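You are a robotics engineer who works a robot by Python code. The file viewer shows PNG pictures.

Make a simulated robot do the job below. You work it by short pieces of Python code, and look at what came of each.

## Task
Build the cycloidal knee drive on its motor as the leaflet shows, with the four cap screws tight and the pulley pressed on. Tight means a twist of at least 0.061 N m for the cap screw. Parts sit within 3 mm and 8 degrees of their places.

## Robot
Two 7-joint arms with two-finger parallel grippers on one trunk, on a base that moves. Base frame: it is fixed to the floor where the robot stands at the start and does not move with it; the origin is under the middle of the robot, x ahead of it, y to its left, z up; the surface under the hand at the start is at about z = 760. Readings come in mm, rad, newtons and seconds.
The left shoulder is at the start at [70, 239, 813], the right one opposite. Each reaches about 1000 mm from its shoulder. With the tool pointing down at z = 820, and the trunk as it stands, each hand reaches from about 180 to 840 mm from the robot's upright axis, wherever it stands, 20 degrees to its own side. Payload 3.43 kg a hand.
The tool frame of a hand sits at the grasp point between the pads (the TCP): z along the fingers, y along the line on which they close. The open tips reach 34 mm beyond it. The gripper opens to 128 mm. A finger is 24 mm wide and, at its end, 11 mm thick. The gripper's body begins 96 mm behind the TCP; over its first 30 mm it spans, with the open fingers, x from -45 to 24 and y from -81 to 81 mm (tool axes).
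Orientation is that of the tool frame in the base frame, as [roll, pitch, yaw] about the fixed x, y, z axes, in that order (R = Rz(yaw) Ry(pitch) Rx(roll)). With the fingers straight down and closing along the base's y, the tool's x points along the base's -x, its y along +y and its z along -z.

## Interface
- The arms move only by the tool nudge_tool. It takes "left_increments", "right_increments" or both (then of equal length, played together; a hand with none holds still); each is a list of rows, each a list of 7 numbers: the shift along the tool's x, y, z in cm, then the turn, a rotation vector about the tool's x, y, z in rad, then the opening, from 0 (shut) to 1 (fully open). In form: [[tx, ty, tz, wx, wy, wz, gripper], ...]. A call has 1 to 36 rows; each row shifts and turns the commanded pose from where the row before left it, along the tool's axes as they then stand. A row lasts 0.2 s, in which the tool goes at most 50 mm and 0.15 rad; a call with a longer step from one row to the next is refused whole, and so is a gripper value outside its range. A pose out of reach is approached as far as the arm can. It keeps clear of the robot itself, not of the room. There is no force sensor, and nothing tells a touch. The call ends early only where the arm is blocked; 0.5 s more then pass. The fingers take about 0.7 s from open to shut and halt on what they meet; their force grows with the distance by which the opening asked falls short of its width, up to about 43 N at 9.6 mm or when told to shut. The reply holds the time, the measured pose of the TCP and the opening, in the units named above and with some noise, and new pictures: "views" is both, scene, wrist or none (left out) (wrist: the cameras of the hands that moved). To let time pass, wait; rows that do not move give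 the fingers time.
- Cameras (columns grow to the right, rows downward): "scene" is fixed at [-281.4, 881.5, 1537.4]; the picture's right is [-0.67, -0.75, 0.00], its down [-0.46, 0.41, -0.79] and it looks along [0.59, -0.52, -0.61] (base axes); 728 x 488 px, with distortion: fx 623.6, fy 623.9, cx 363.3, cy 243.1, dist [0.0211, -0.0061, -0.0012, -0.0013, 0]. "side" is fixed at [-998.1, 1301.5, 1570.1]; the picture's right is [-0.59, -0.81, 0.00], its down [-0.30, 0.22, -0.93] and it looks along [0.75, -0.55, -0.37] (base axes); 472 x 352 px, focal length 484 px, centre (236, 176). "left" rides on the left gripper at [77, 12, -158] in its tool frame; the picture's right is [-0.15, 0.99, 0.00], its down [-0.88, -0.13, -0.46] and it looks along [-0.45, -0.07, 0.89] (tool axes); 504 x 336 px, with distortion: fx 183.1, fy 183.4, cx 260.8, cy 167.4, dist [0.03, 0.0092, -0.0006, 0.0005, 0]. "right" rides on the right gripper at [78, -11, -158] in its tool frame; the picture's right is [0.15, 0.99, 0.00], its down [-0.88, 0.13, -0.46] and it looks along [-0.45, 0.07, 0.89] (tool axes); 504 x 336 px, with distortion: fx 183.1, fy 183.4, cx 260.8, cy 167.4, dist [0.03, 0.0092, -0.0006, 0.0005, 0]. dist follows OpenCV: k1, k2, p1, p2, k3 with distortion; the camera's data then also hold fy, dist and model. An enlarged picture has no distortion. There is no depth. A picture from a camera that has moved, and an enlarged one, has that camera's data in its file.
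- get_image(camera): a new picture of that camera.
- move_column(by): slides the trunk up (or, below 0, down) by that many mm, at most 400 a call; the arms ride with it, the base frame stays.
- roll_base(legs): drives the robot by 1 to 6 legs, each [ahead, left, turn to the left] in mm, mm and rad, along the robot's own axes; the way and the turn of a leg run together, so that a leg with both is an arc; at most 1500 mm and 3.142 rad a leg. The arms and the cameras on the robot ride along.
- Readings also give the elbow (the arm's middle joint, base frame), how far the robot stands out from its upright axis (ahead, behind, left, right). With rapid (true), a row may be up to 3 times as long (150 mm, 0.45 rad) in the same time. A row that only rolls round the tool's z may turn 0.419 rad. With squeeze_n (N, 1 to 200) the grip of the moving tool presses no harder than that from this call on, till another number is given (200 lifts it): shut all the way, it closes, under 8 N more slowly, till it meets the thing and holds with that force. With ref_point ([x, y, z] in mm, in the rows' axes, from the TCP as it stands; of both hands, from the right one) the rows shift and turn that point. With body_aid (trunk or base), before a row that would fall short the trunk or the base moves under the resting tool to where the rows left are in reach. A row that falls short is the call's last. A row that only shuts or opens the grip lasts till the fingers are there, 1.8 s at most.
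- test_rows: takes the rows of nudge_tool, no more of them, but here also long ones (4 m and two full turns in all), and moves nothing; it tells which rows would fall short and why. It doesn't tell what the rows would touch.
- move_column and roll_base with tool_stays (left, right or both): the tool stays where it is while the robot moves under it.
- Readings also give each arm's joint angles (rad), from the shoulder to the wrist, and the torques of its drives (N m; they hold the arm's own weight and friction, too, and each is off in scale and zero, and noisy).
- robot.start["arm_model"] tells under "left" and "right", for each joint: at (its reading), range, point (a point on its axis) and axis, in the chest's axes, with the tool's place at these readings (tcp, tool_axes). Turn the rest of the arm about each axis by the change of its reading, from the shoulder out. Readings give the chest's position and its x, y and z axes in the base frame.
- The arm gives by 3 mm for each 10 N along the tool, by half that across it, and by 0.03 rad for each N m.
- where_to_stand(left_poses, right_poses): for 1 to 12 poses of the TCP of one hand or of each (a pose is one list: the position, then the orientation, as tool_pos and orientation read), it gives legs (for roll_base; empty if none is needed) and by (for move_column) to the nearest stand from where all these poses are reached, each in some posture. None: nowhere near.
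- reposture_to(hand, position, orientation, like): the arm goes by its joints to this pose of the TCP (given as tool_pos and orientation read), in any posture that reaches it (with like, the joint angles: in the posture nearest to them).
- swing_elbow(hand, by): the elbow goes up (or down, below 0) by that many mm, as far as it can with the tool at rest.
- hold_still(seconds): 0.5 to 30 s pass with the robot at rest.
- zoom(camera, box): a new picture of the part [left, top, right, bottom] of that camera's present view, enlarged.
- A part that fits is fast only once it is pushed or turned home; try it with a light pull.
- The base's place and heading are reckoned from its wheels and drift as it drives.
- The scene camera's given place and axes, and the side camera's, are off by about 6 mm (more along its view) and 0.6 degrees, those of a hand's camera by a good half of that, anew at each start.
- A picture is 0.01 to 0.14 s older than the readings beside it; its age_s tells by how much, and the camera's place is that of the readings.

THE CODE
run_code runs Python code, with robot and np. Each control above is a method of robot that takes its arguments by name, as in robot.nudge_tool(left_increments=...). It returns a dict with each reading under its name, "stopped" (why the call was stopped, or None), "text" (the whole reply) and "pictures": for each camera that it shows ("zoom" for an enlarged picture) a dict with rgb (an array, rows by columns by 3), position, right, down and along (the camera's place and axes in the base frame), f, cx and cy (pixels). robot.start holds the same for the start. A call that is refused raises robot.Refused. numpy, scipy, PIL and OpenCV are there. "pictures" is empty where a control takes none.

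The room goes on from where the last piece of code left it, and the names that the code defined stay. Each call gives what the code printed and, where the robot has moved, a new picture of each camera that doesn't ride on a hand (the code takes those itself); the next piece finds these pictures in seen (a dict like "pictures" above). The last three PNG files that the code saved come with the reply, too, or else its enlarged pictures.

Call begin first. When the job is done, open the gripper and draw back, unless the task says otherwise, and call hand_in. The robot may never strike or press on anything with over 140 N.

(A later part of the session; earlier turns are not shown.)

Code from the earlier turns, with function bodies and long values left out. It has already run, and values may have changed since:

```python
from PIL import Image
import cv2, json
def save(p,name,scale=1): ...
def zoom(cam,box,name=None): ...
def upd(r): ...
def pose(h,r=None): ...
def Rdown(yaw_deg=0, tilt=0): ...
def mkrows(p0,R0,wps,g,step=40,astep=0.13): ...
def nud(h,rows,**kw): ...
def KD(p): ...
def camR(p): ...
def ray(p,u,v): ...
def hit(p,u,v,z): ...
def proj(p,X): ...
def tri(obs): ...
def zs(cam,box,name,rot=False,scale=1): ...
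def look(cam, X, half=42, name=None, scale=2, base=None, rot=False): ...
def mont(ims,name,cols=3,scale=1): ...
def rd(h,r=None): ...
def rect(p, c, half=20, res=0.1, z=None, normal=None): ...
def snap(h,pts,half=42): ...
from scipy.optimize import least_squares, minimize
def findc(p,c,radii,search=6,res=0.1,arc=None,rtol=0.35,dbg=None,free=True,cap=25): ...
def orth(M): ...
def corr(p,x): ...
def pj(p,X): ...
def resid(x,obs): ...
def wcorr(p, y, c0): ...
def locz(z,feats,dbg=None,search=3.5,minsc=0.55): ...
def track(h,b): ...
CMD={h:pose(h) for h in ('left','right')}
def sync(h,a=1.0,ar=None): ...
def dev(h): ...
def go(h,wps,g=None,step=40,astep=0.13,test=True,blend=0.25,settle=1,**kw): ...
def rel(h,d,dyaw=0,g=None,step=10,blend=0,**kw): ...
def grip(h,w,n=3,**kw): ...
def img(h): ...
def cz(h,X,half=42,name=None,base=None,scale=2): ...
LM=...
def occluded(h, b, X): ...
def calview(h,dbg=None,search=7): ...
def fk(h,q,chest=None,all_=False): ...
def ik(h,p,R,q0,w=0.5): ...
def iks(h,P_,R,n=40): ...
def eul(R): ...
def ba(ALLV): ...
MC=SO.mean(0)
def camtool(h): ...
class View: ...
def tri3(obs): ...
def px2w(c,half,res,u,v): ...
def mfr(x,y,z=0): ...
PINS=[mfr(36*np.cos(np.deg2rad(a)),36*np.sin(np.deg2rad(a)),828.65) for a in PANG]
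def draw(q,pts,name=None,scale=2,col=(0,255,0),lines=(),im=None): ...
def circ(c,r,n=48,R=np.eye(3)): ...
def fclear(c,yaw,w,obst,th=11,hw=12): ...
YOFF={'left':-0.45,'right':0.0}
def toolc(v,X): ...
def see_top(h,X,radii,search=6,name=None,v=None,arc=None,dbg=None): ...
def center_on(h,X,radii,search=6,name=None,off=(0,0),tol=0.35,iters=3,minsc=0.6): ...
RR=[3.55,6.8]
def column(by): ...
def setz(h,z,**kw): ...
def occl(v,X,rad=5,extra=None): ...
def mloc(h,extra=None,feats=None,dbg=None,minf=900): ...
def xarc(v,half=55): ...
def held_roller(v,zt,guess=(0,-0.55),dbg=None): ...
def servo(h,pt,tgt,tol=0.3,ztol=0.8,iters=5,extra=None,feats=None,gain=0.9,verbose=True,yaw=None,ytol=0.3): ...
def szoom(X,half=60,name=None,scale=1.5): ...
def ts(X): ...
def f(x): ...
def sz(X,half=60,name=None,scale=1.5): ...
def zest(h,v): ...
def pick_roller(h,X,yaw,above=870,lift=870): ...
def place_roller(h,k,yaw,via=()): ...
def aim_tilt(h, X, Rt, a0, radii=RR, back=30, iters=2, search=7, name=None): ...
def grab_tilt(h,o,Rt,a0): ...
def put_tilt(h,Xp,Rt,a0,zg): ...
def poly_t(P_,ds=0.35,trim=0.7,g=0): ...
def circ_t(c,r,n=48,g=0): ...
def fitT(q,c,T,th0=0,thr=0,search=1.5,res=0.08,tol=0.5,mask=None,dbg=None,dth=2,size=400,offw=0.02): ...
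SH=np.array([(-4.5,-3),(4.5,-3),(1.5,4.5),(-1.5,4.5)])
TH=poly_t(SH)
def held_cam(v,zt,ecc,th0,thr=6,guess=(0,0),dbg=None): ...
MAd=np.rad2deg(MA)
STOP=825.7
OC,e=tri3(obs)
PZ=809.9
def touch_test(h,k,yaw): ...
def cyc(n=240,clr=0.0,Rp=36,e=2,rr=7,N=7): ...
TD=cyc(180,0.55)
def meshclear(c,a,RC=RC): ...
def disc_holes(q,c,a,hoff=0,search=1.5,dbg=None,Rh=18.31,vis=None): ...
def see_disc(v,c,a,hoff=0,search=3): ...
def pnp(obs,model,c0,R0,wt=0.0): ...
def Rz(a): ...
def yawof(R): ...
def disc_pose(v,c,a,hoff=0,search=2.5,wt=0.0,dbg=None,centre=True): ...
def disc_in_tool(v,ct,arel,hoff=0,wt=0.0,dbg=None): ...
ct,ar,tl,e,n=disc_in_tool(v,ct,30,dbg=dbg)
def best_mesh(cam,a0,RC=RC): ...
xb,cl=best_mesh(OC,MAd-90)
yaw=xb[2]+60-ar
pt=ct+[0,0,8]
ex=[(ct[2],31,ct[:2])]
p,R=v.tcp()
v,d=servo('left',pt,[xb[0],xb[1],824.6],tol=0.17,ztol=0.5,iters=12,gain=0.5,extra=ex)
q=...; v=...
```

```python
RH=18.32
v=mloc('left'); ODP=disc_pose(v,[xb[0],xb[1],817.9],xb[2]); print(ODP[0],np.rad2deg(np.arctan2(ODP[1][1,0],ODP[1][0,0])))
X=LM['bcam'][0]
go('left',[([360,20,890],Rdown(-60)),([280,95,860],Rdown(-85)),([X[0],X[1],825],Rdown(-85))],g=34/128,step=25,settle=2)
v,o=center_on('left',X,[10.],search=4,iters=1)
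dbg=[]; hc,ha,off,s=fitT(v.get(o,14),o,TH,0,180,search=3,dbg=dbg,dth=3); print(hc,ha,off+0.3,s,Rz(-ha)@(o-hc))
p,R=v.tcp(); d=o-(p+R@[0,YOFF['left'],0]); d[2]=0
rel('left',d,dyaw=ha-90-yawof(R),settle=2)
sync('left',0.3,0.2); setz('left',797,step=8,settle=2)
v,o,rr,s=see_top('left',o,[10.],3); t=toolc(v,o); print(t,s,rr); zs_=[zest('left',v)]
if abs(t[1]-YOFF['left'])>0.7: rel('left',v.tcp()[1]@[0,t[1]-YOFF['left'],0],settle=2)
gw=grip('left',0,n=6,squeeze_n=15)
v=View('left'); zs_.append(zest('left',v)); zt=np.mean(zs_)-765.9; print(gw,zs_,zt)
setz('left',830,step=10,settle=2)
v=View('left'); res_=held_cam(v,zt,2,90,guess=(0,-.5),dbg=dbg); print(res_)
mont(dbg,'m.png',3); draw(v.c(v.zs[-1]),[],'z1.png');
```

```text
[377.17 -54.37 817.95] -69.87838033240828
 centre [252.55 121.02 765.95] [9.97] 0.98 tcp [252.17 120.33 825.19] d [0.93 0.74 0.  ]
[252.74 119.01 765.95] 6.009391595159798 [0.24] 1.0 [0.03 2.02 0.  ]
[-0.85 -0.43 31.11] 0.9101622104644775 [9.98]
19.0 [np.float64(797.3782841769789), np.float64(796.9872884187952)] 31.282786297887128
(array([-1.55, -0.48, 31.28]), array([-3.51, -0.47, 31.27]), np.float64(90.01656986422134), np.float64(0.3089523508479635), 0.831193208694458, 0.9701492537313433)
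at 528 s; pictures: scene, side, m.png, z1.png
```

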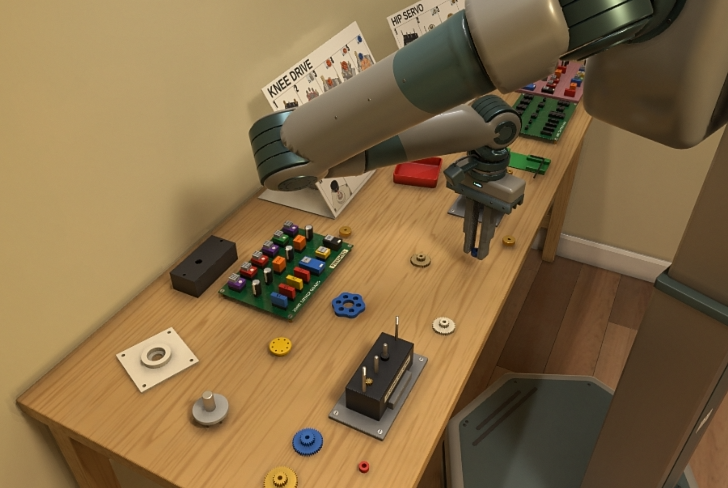

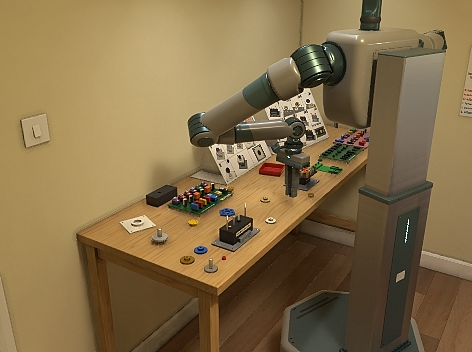

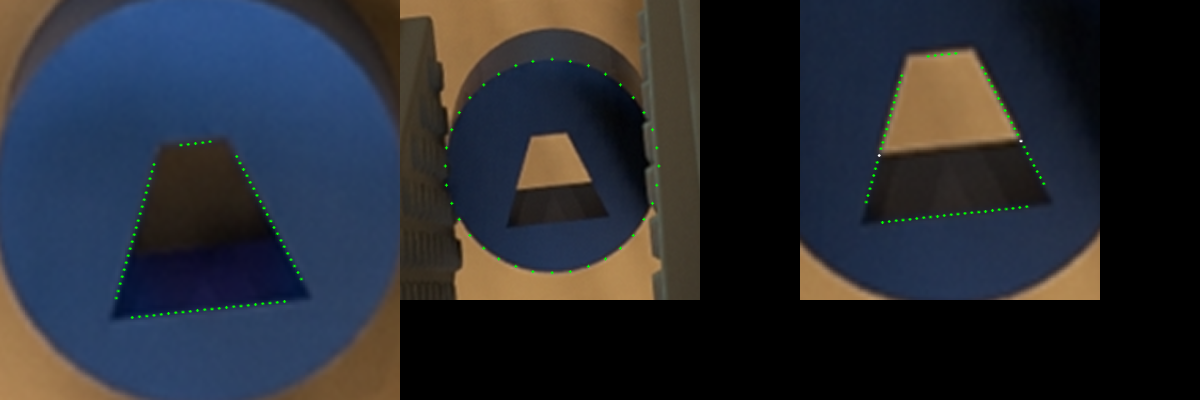

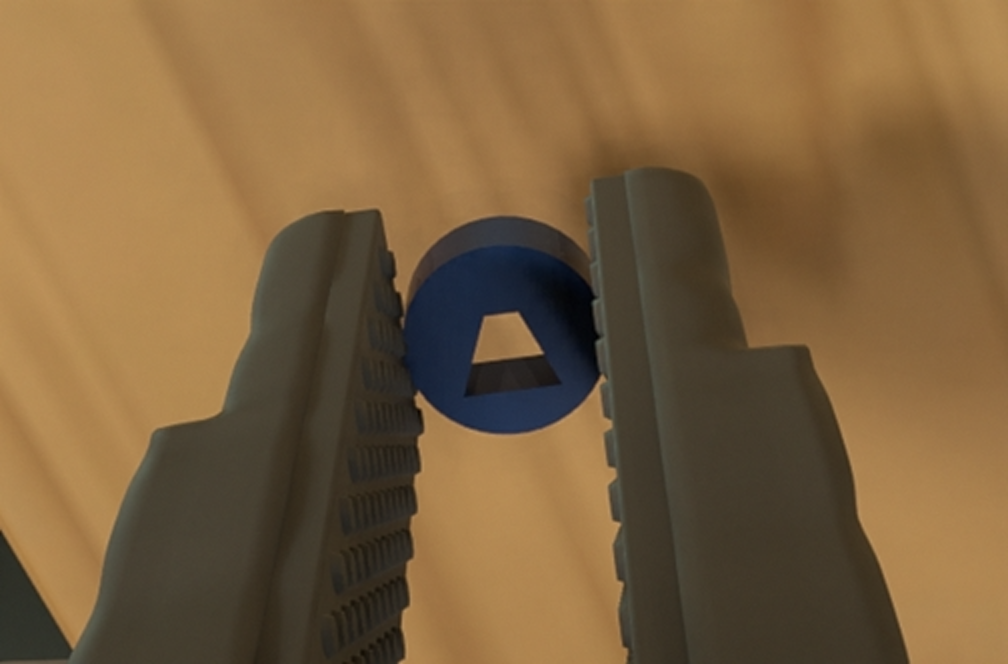

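```python
oc,hc,ha=res_[:3]; yaw=MAd-ha; pt=np.array([hc[0],hc[1],zt+8]); P0=np.array([MC[0],MC[1],0])-Rdown(yaw)@[pt[0],pt[1],0]
go('left',[([290,70,870],Rdown(-80)),([320,40,895],Rdown(yaw)),([P0[0],P0[1],895],Rdown(yaw)),([P0[0],P0[1],STOP+pt[2]+6],Rdown(yaw))],step=25,settle=2)
v=mloc('left'); print(held_cam(v,zt,2,90,guess=oc[:2]))
v,d=servo('left',pt,[MC[0],MC[1],STOP+1.5],tol=0.25,yaw=Rdown(yaw),ytol=0.5,iters=8,gain=0.7)
rel('left',[d[0]*.5,d[1]*.5,-5.5+d[2]],step=1.2,settle=2)
v=mloc('left'); res_=held_cam(v,zt,2,90,guess=oc[:2]); p,R=v.tcp(); e=p+R@pt-[MC[0],MC[1],STOP]; print(res_,e)
draw(v.get(p+R@oc,14),[],'z1.png',lines=[[mfr(*SH[i%4],STOP-1.4) for i in range(5)]]);
```

```text
(array([-1.52, -0.46, 31.28]), array([-3.52, -0.48, 31.29]), np.float64(90.00151516631189), np.float64(0.28627827966022), 0.8476409912109375, 0.9701492537313433)
  servo n 2 0.003 d [-0.49 -0.05 -4.15] 0.08
  servo n 2 0.003 d [-0.92  0.18 -0.06] 0.06
  servo n 2 0.002 d [1.01 0.1  0.17] 0.12
  servo n 2 0.003 d [-0.19  0.02  0.1 ] 0.09
(array([-1.51, -0.45, 31.28]), array([-3.54, -0.5 , 31.28]), np.float64(90.14821400480807), np.float64(0.2555412799092297), 0.8424907326698303, 0.7164179104477612) [ 0.01 -0.08 -3.75]
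at 534 s; pictures: scene, side, z1.png
```

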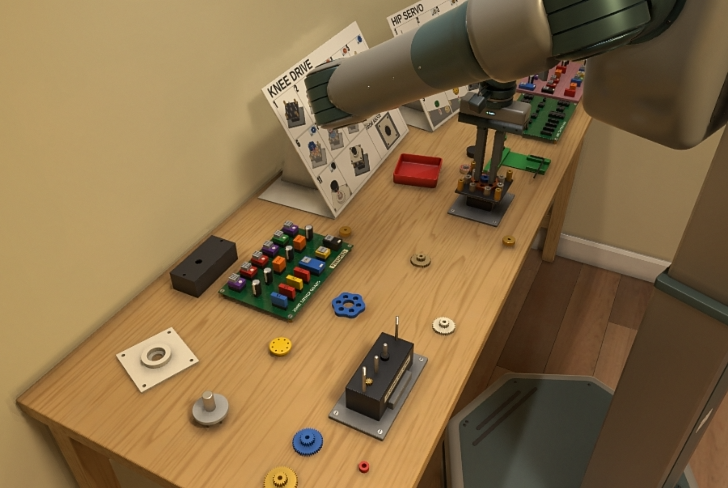

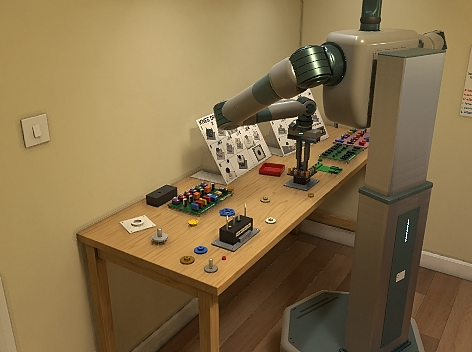

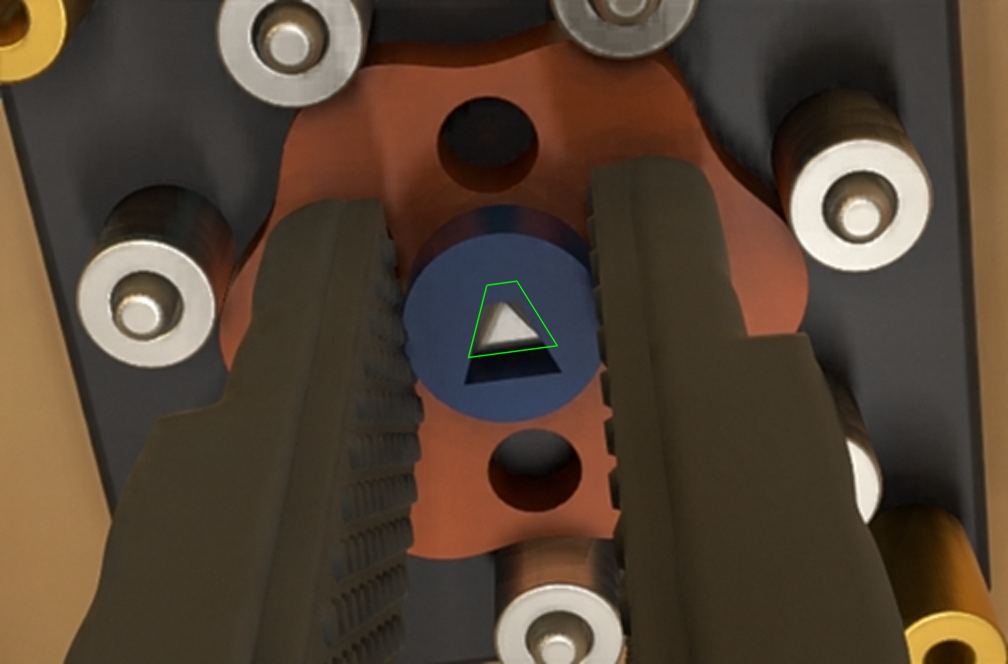

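```python
rel('left',[0,0,-3.8],step=1.3,settle=2)
v=mloc('left'); p,R=v.tcp(); print(p+R@pt-[MC[0],MC[1],817.9])
grip('left',24,n=4); setz('left',888,step=8); grip('left',110,n=4)
obs=[];BC=mfr(0,2,PZ+16);dbg=[]
for yaw_ in (-69,-150):
    go('left',[([MC[0],MC[1],895],Rdown(yaw_))],settle=2)
    v=mloc('left'); q=v.get(BC,14); o,rr,s=findc(q,BC,[10.],search=2.5,dbg=dbg); obs.append((q,o)); print(v.n,o-BC,rr,s)
    if yaw_==-69:
        RC=[]
        for k in range(7):
            o,rr,s=findc(v.get(PINS[k]),[*PINS[k][:2],PZ+16],RR,search=2); print(k,o-PINS[k],round(s,2)); RC.append(o[:2])
        v.zoom(MC,65,'z1.png')
BC,e=tri3(obs); print(BC,BC-mfr(0,2,PZ+16),e)
X=np.array([334.3,367.4,765.9])
go('left',[([390,100,910],Rdown(-80)),([X[0]+30,X[1],880],Rdown(-30))],g=100/128,settle=2)
v=View('left'); q=v.zoom(X,42,'z2.png'); o,rr,s=findc(q,X,[10.4],search=6); print(o,rr,s)
dbg=[]; c_,a_,off,s=fitT(q,o,TD,0,30,search=1,dbg=dbg,size=500); print(c_,a_,off,s)
print(disc_holes(q,c_,a_,30)); mont(dbg,'m.png',1)
```

```text
[-0.45  0.15  0.43]
4 [-0.41  0.03  0.  ] [10.03] 0.9932677149772644
0 [ 0.26 -0.19 -2.75] 1.0
1 [ 0.31  0.09 -2.75] 1.0
2 [ 0.28  0.18 -2.75] 1.0
3 [-0.12  0.21 -2.75] 1.0
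4 [-0.15 -0.07 -2.75] 1.0
5 [ 0.2   0.01 -2.75] 1.0
6 [-0.12 -0.22 -2.75] 1.0
4 [-0.48  0.07  0.  ] [10.06] 0.9511664509773254
[375.31 -50.95 826.08] [-0.42  0.09  0.18] [0. 0.]
[332.67 368.2  765.9 ] [10.45] 0.9965963363647461
[332.7  368.23 765.9 ] 5.262066024970829 [0.02] 0.9722222222222222
(array([332.68, 368.2 , 765.9 ]), np.float64(5.229678401195971), np.float64(18.35600483911686), 6, np.float64(0.024742780723692112))
at 548 s; pictures: scene, side, z1.png, z2.png, m.png
```

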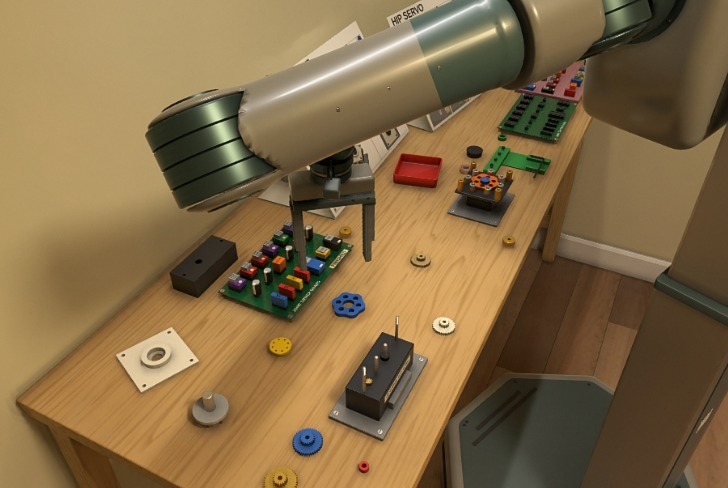

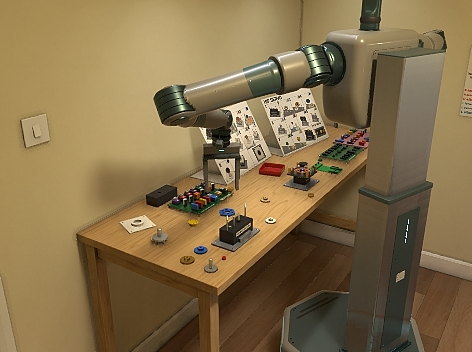

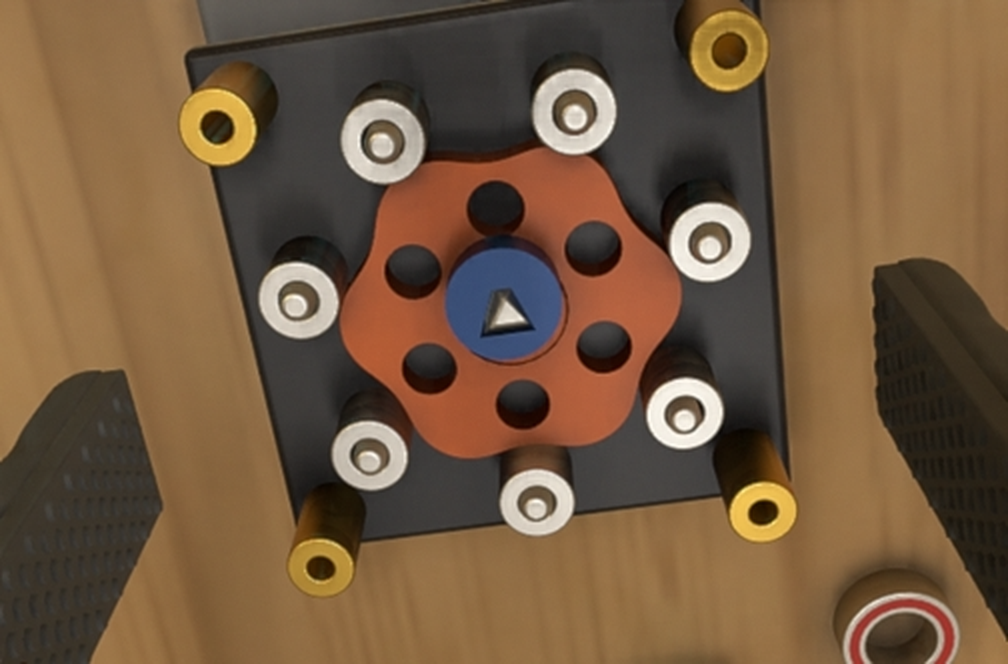

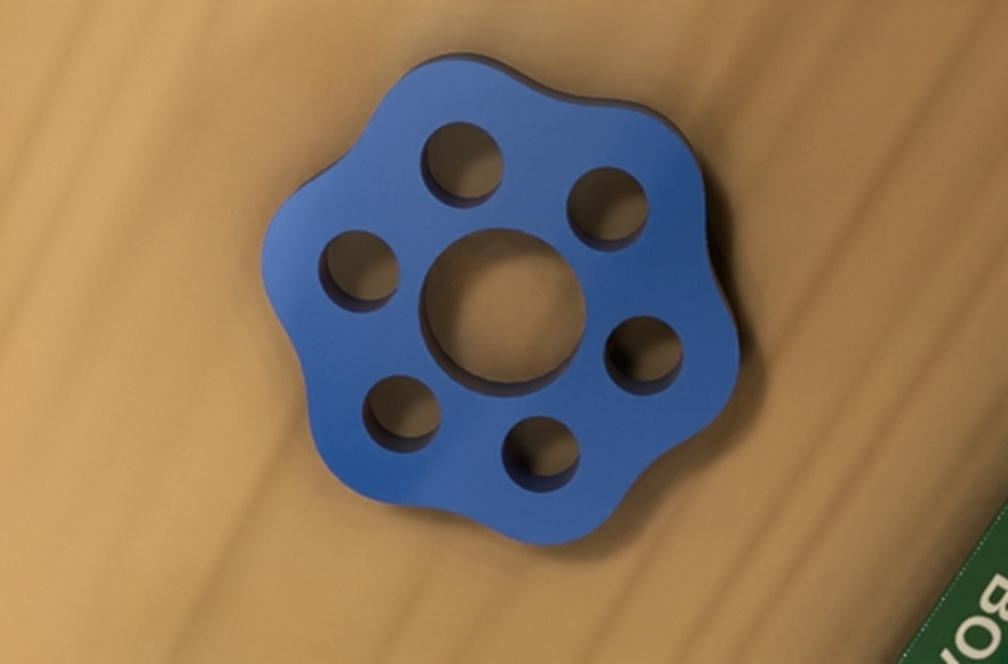

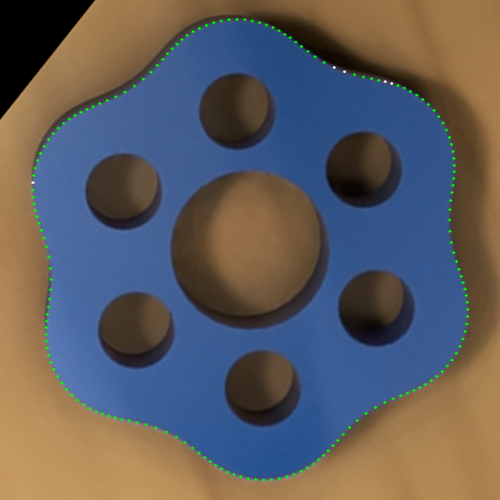

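```python
yawg=a_-30
go('left',[([c_[0],c_[1],850],Rdown(yawg)),([c_[0],c_[1],812],Rdown(yawg))],g=68/128,step=20,settle=2)
v=View('left'); ct,ar,tl,e,n=disc_in_tool(v,toolc(v,c_),30,hoff=30,wt=30); print(ct,ar,tl,e,n)
d=ct-[0,YOFF['left'],33.1]; rel('left',v.tcp()[1]@d,dyaw=ar-30,step=4,settle=2)
for i in range(5):
    v=View('left'); ct,ar,tl,e,n=disc_in_tool(v,[0,-.5,33],30,hoff=30,wt=30); print(ct,ar,tl,e,n)
    d=ct-[0,YOFF['left'],33.1]
    if abs(d[1])<0.4 and abs(d[2])<0.35 and abs(d[0])<0.8: break
    rel('left',v.tcp()[1]@d*0.8,settle=2)
print(grip('left',0,n=7,squeeze_n=18))
rel('left',[0,0,20],step=4,settle=2)
v=View('left'); ct,ar,tl,e,n=disc_in_tool(v,ct,30,hoff=30); print(ct,ar,tl,e,n); draw(v.c(v.zs[-1]),[],'z1.png');
xb,cl=best_mesh(BC,MAd,RC); print(xb,cl,xb[:2]-BC[:2],meshclear(xb[:2],xb[2],RC))
```

```text
[-1.41  0.14 44.47] 30.092748547893677 [ 0.18 -0.08] 0.006 7
[ 0.45 -0.5  34.03] 30.063867071167465 [0.01 0.21] 0.004 7
[-0.11 -0.9  32.28] 30.09500587678042 [0.09 0.19] 0.004 7
[ 0.91 -1.   33.64] 30.123972515409577 [0.12 0.08] 0.005 7
[-0.15  0.45 33.6 ] 30.11918202760154 [0.3  0.03] 0.006 7
[ 0.7  -0.51 32.78] 30.12007323628012 [0.3  0.14] 0.004 7
54.9
[ 0.44 -0.51 32.69] 30.002122575049896 [ 0.13 -0.03] 0.005 7
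[375.31 -50.95  19.34] 0.46999886130086327 [ 0. -0.] [1.14 1.06 1.01 0.6  0.45 0.42 1.03]
at 559 s; pictures: scene, side, z1.png
```

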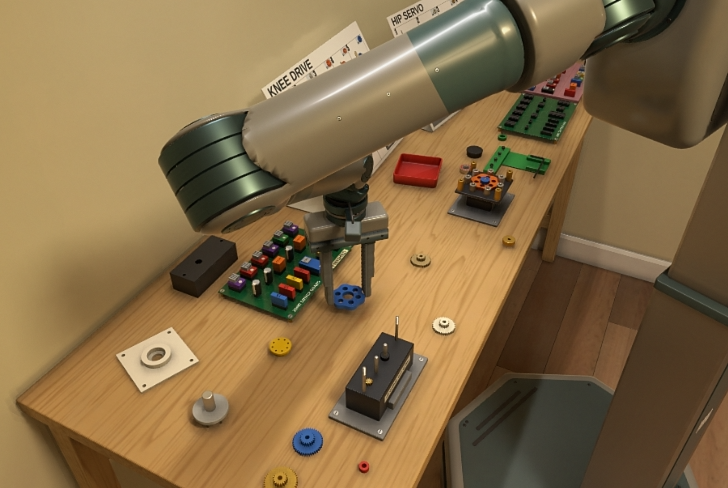

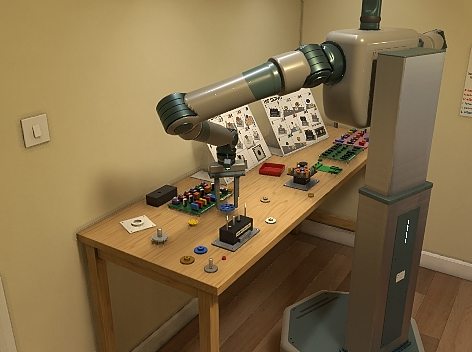

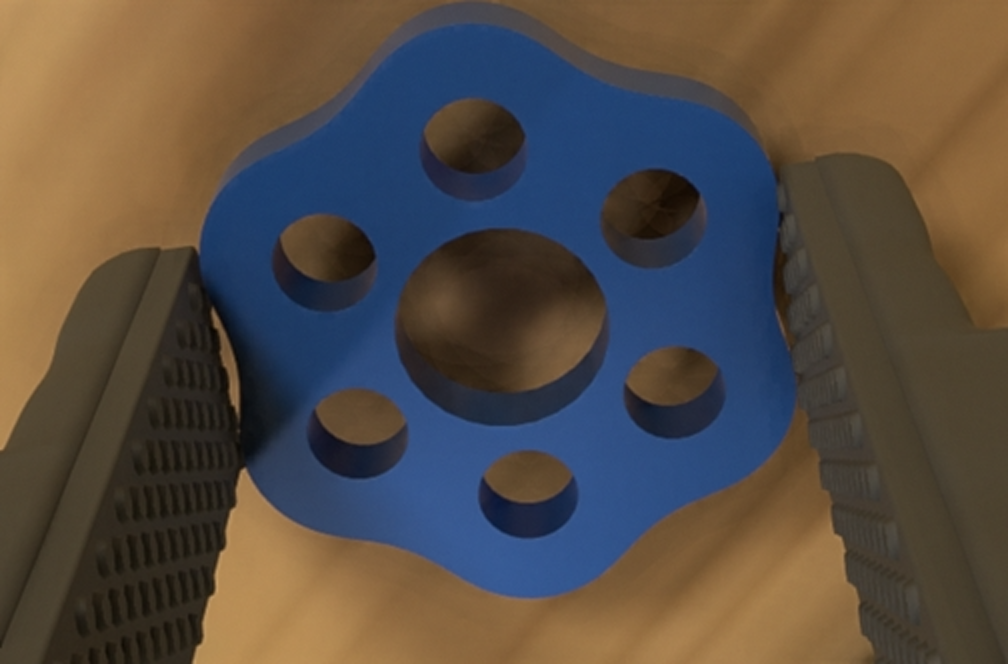

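```python
xb[2]=19.9; print(meshclear(xb[:2],xb[2],RC))
yaw=xb[2]-ar; pt=ct+[0,0,8]; ex=[(ct[2],31,ct[:2])]
go('left',[([CMD['left'][0][0],CMD['left'][0][1],880],None),([390,150,895],Rdown(yaw)),([xb[0],xb[1],895],Rdown(yaw)),([xb[0],xb[1],832+pt[2]],Rdown(yaw))],step=25,settle=2)
v=mloc('left',extra=ex); print(disc_in_tool(v,ct,30,hoff=30))
v,d=servo('left',pt,[xb[0],xb[1],827.3],tol=0.17,ztol=0.6,yaw=Rdown(yaw),ytol=0.4,iters=12,gain=0.55,extra=ex)
rel('left',[d[0]*.5,d[1]*.5,-2.4+d[2]],step=1.2,settle=2)
v=mloc('left',extra=ex); p,R=v.tcp(); print(p+R@pt-[xb[0],xb[1],826.08],disc_in_tool(v,ct,30,hoff=30))
q=v.zoom(MC,65); draw(q,PINS,'z1.png');
```

```text
[1.13 1.12 1.12 0.68 0.4  0.31 0.95]
(array([ 0.45, -0.49, 32.65]), np.float64(29.976374408860437), array([-0.01,  0.04]), np.float64(0.009), 7)
  servo n 3 0.01 d [ 0.12  0.25 -3.82] 0.01
  servo n 3 0.01 d [-0.03 -0.05 -1.25] 0.01
  servo n 3 0.004 d [-0.16  0.13  0.77] 0.0
  servo n 3 0.021 d [-0.3   0.29 -0.16] 0.01
  servo n 3 0.011 d [-0.33  0.4  -0.27] 0.01
  servo n 3 0.008 d [ 0.9   0.66 -0.44] 0.01
  servo n 3 0.01 d [0.26 0.18 0.15] 0.0
  servo n 3 0.01 d [0.16 0.08 0.3 ] -0.01
  servo n 3 0.013 d [0.14 0.1  0.28] -0.01
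  servo n 3 0.014 d [-0.39 -0.28  0.24] 0.01
  servo n 3 0.016 d [-0.74 -0.47  0.14] -0.0
  servo n 3 0.006 d [ 0.09 -0.25  0.15] 0.0
[-0.38 -0.14 -0.78] (array([ 0.49, -0.49, 32.56]), np.float64(30.007820098115758), array([ 0.02, -0.03]), np.float64(0.012), 7)
at 573 s; pictures: scene, side, z1.png
```

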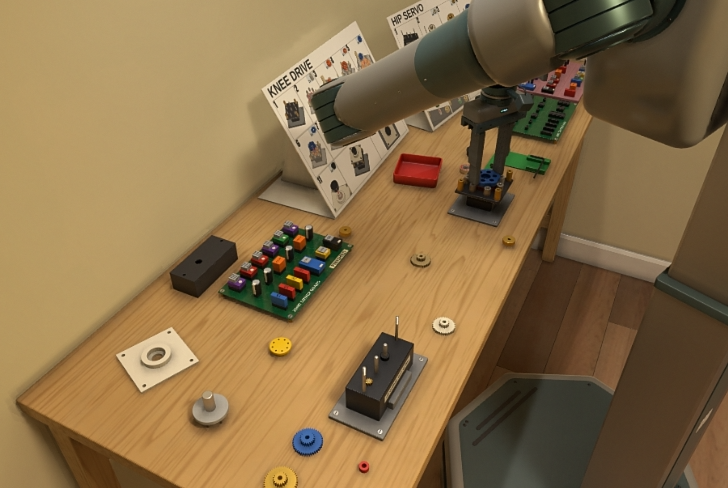

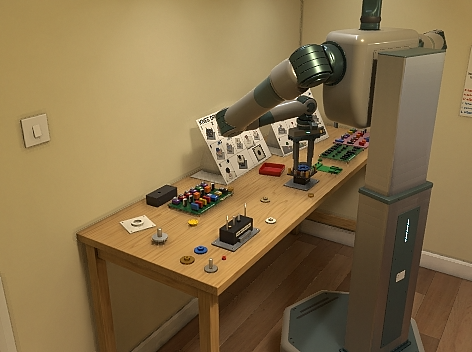

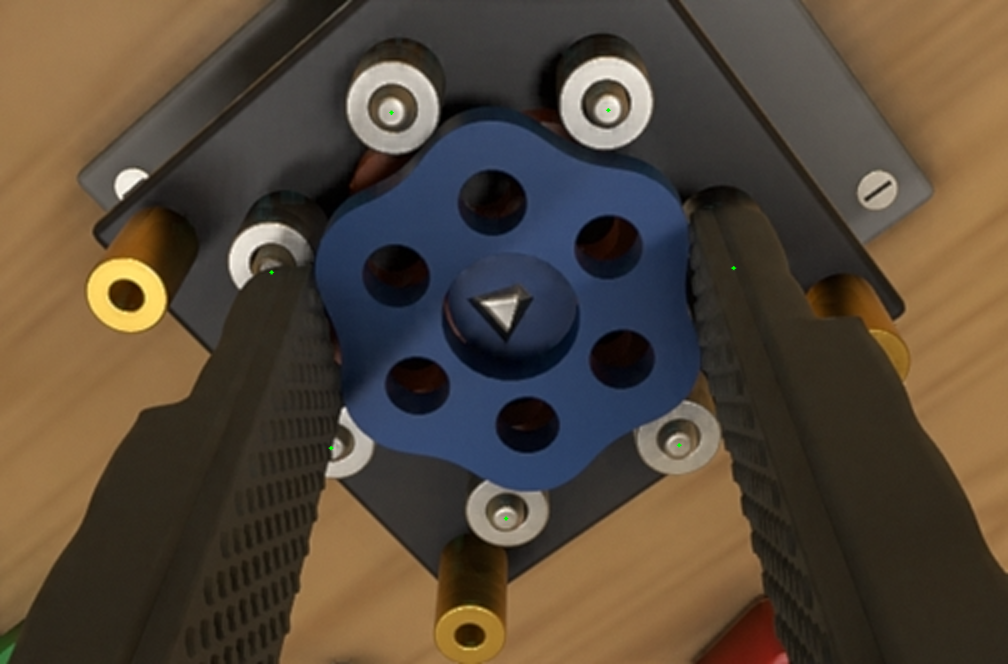

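```python
rel('left',[0.2,0.1,-1.0],step=1,settle=2)
v=mloc('left',extra=ex); p,R=v.tcp(); print(p+R@pt-[xb[0],xb[1],826.08],disc_in_tool(v,ct,30,hoff=30))
print(grip('left',61,n=3)); setz('left',890,step=6,settle=2)
v=mloc('left'); c2,R2,e,n=disc_pose(v,[xb[0],xb[1],826],xb[2],hoff=30,search=4); print(c2,c2-BC,np.rad2deg(R2[:2,2]),np.rad2deg(np.arctan2(R2[1,0],R2[0,0])),e,n)
q=v.zoom(MC,65,'z1.png')
z=sz([MC[0],MC[1],825],60); Image.fromarray(z['rgb']).crop((214,120,514,360)).resize((1200,960),Image.LANCZOS).save('z2.png')
```

```text
[-0.17 -0.22 -1.64] (array([ 0.49, -0.49, 32.57]), np.float64(30.00771137106389), array([ 0.04, -0.04]), np.float64(0.013), 7)
60.7
[375.07 -51.1  826.04] [-0.25 -0.15 -0.04] [-0.14 -0.12] 19.892008435473922 0.02799063066301518 7
at 577 s; pictures: scene, side, z1.png, z2.png
```

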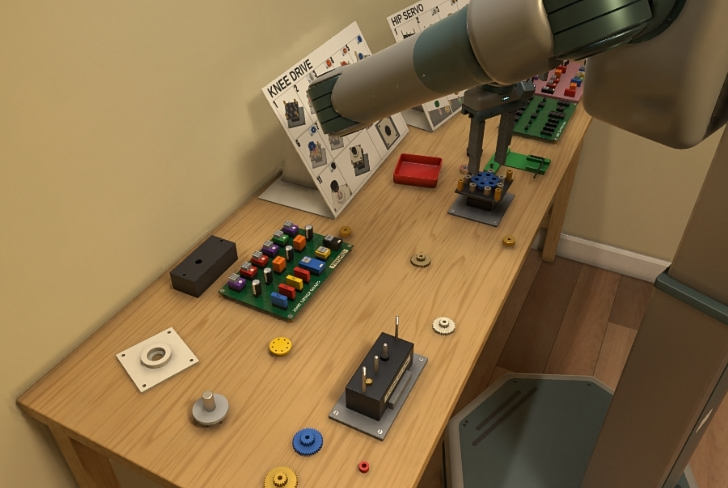

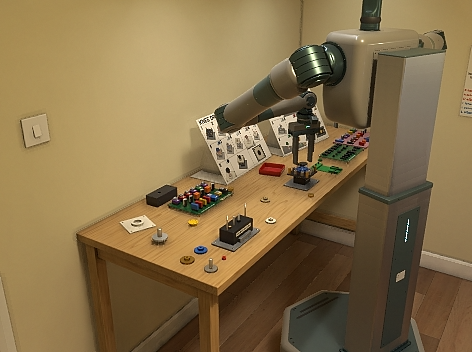

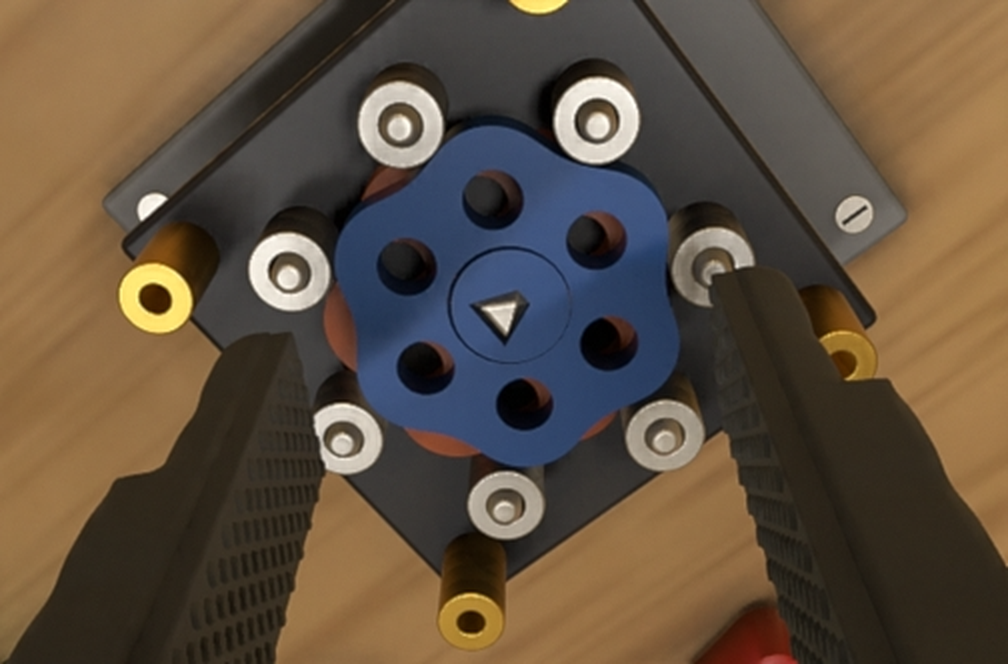

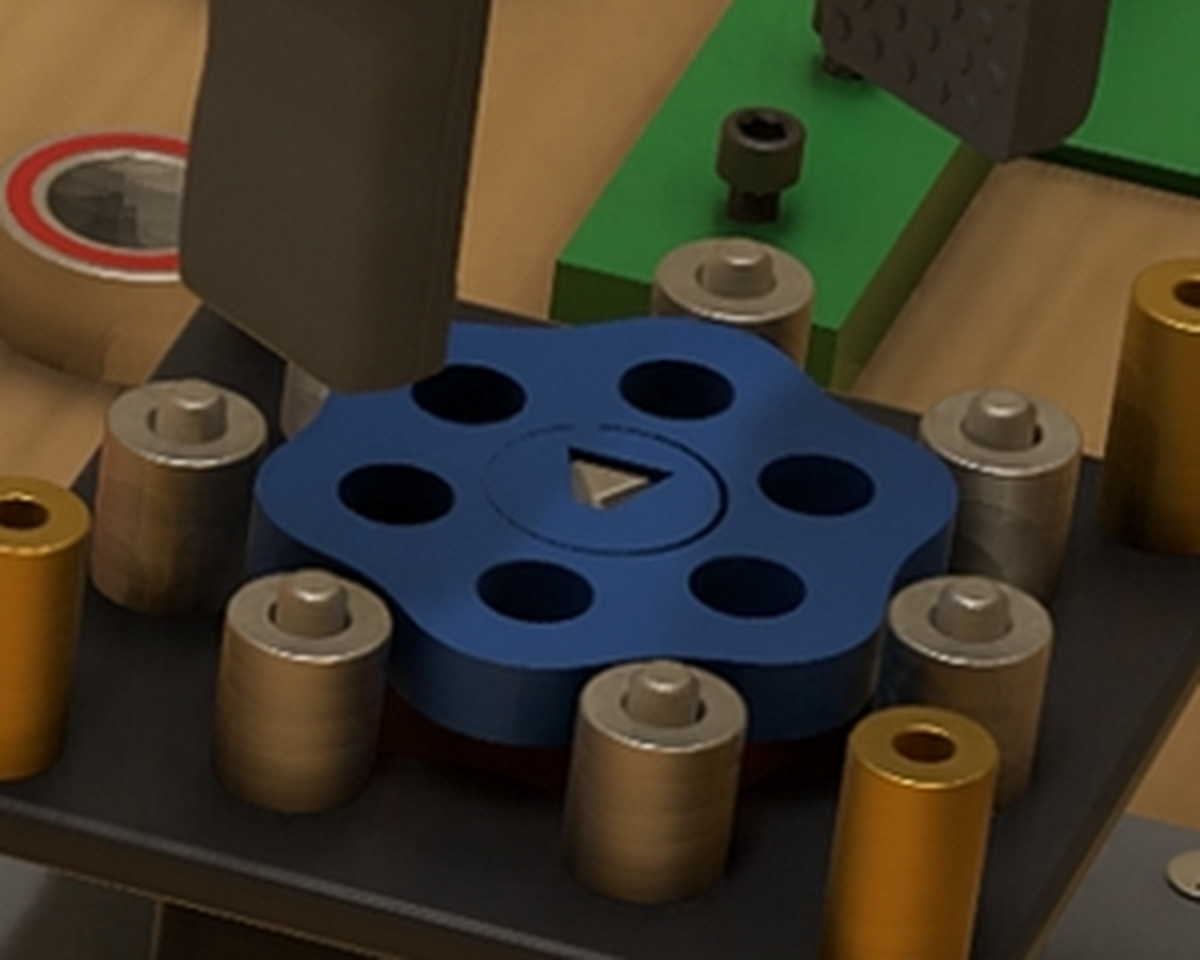

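```python
v=mloc('left'); BDP=disc_pose(v,[375.1,-51.1,826],19.9,hoff=30)
HC=(BDP[0]+ODP[0])/2; HA=50.0; print(HC)
X=np.array([296,668,778.])
go('left',[([390,100,920],Rdown(-10)),([360,450,930],Rdown(10)),([X[0]+65,X[1]+25,900],Rdown(21))],g=1.0,settle=2)
HV=[View('left')]; ims=[HV[-1].zoom(X,42)['rgb']]
for (yaw_,tilt) in [(21,-38),(-69,-38),(-20,-42)]:
    Rt=Rdown(yaw_,tilt); pg=X-Rt@[0,0,95]
    try: go('left',[(pg+[0,0,35],Rt),(pg,Rt)],settle=2)
    except RuntimeError as e: print(e); continue
    HV.append(View('left')); ims.append(HV[-1].zoom(X,42)['rgb']); print(pg,HV[-1].base['position'])
mont(ims,'m.png',2,1.7)
```

```text
[376.12 -52.74 821.99]
[241.4  647.04 852.86] [ 83.51 598.8  928.41]
[275.04 722.6  852.86] [228.24 880.13 930.2 ]
[236.27 689.74 848.6 ] [ 78.54 758.45 914.41]
at 591 s; pictures: scene, side, m.png
```

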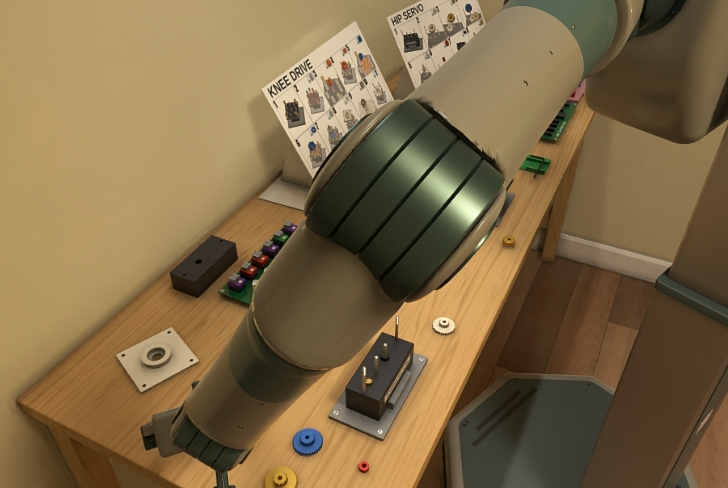

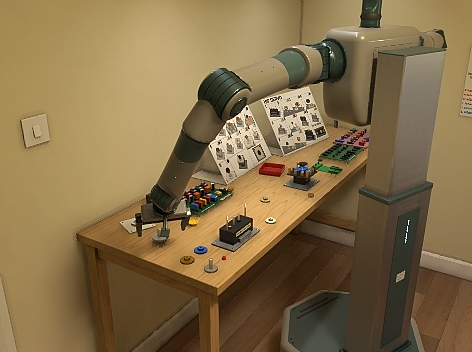

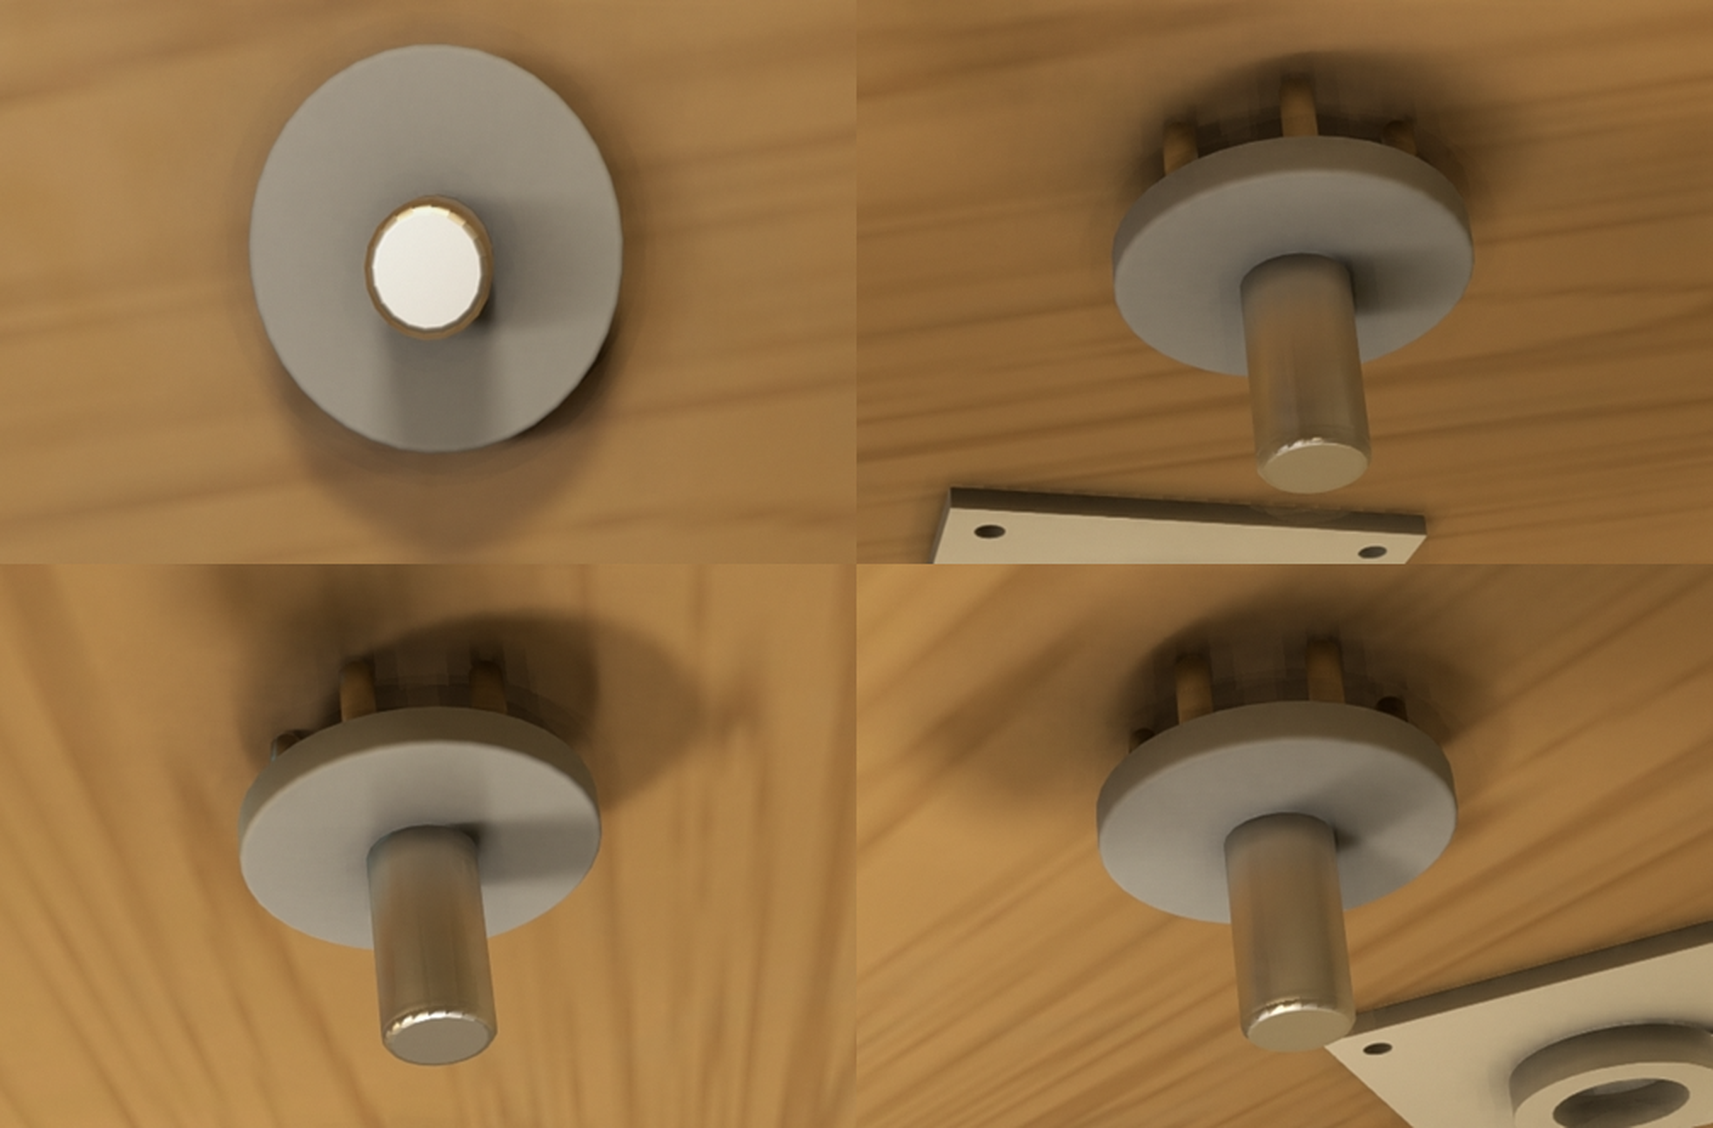

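```python
Q=[v.c(v.zs[-1]) for v in HV]
ft=[(436,248),(1294-857,272),(420,846-564),(1278-857,830-564)]; st=[(427,267),(1312-857,467),(440,1042-564),(1300-857,1028-564)]
Xf,e=tri([(q,u/1.7,v_/1.7) for q,(u,v_) in zip(Q,ft)]); Xs,e2=tri([(q,u/1.7,v_/1.7) for q,(u,v_) in zip(Q,st)]); print(Xf,e,Xs,e2)
dbg=[];obs=[];obs2=[]
for q in Q:
    o,rr,s=findc(q,Xf,[23.8],search=3,dbg=dbg,rtol=0.6); obs.append((q,o)); o2,rr2,s2=findc(q,Xs,[6.5],search=3,dbg=dbg,rtol=0.6); obs2.append((q,o2)); print(o,rr,s,o2,rr2,s2)
print(tri3(obs),tri3(obs2)); mont(dbg,'m.png',4)
mont([cv2.resize(np.clip(q['rgb'][10:140,130:380].astype(float)*1.8,0,255).astype(np.uint8),None,fx=5,fy=5,interpolation=cv2.INTER_CUBIC) for q in Q[1:3]],'m2.png',1)
```

```text
[293.36 668.4  778.06] [np.float64(5.79), np.float64(1.73), np.float64(5.22), np.float64(1.41)] [293.83 668.23 809.55] [np.float64(4.71), np.float64(1.26), np.float64(4.61), np.float64(2.46)]
[293.38 667.96 778.06] [25.8] 0.3259286880493164 [293.33 667.87 809.55] [6.63] 0.921599268913269
[295.81 669.14 778.06] [25.55] 0.2859097421169281 [294.58 669.   809.55] [7.15] 0.4734845757484436
[295.19 666.61 778.06] [25.98] 0.34999367594718933 [294.94 667.74 809.55] [6.82] 0.7867850065231323
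[294.86 667.42 778.06] [25.84] 0.2993624210357666 [293.31 668.29 809.55] [7.01] 0.49517399072647095
(array([293.85, 668.21, 779.19]), array([0.58, 0.38, 0.8 , 0.49])) (array([293.88, 668.31, 809.76]), array([0.71, 0.49, 0.87, 0.47]))
at 591 s; pictures: m.png, m2.png
```

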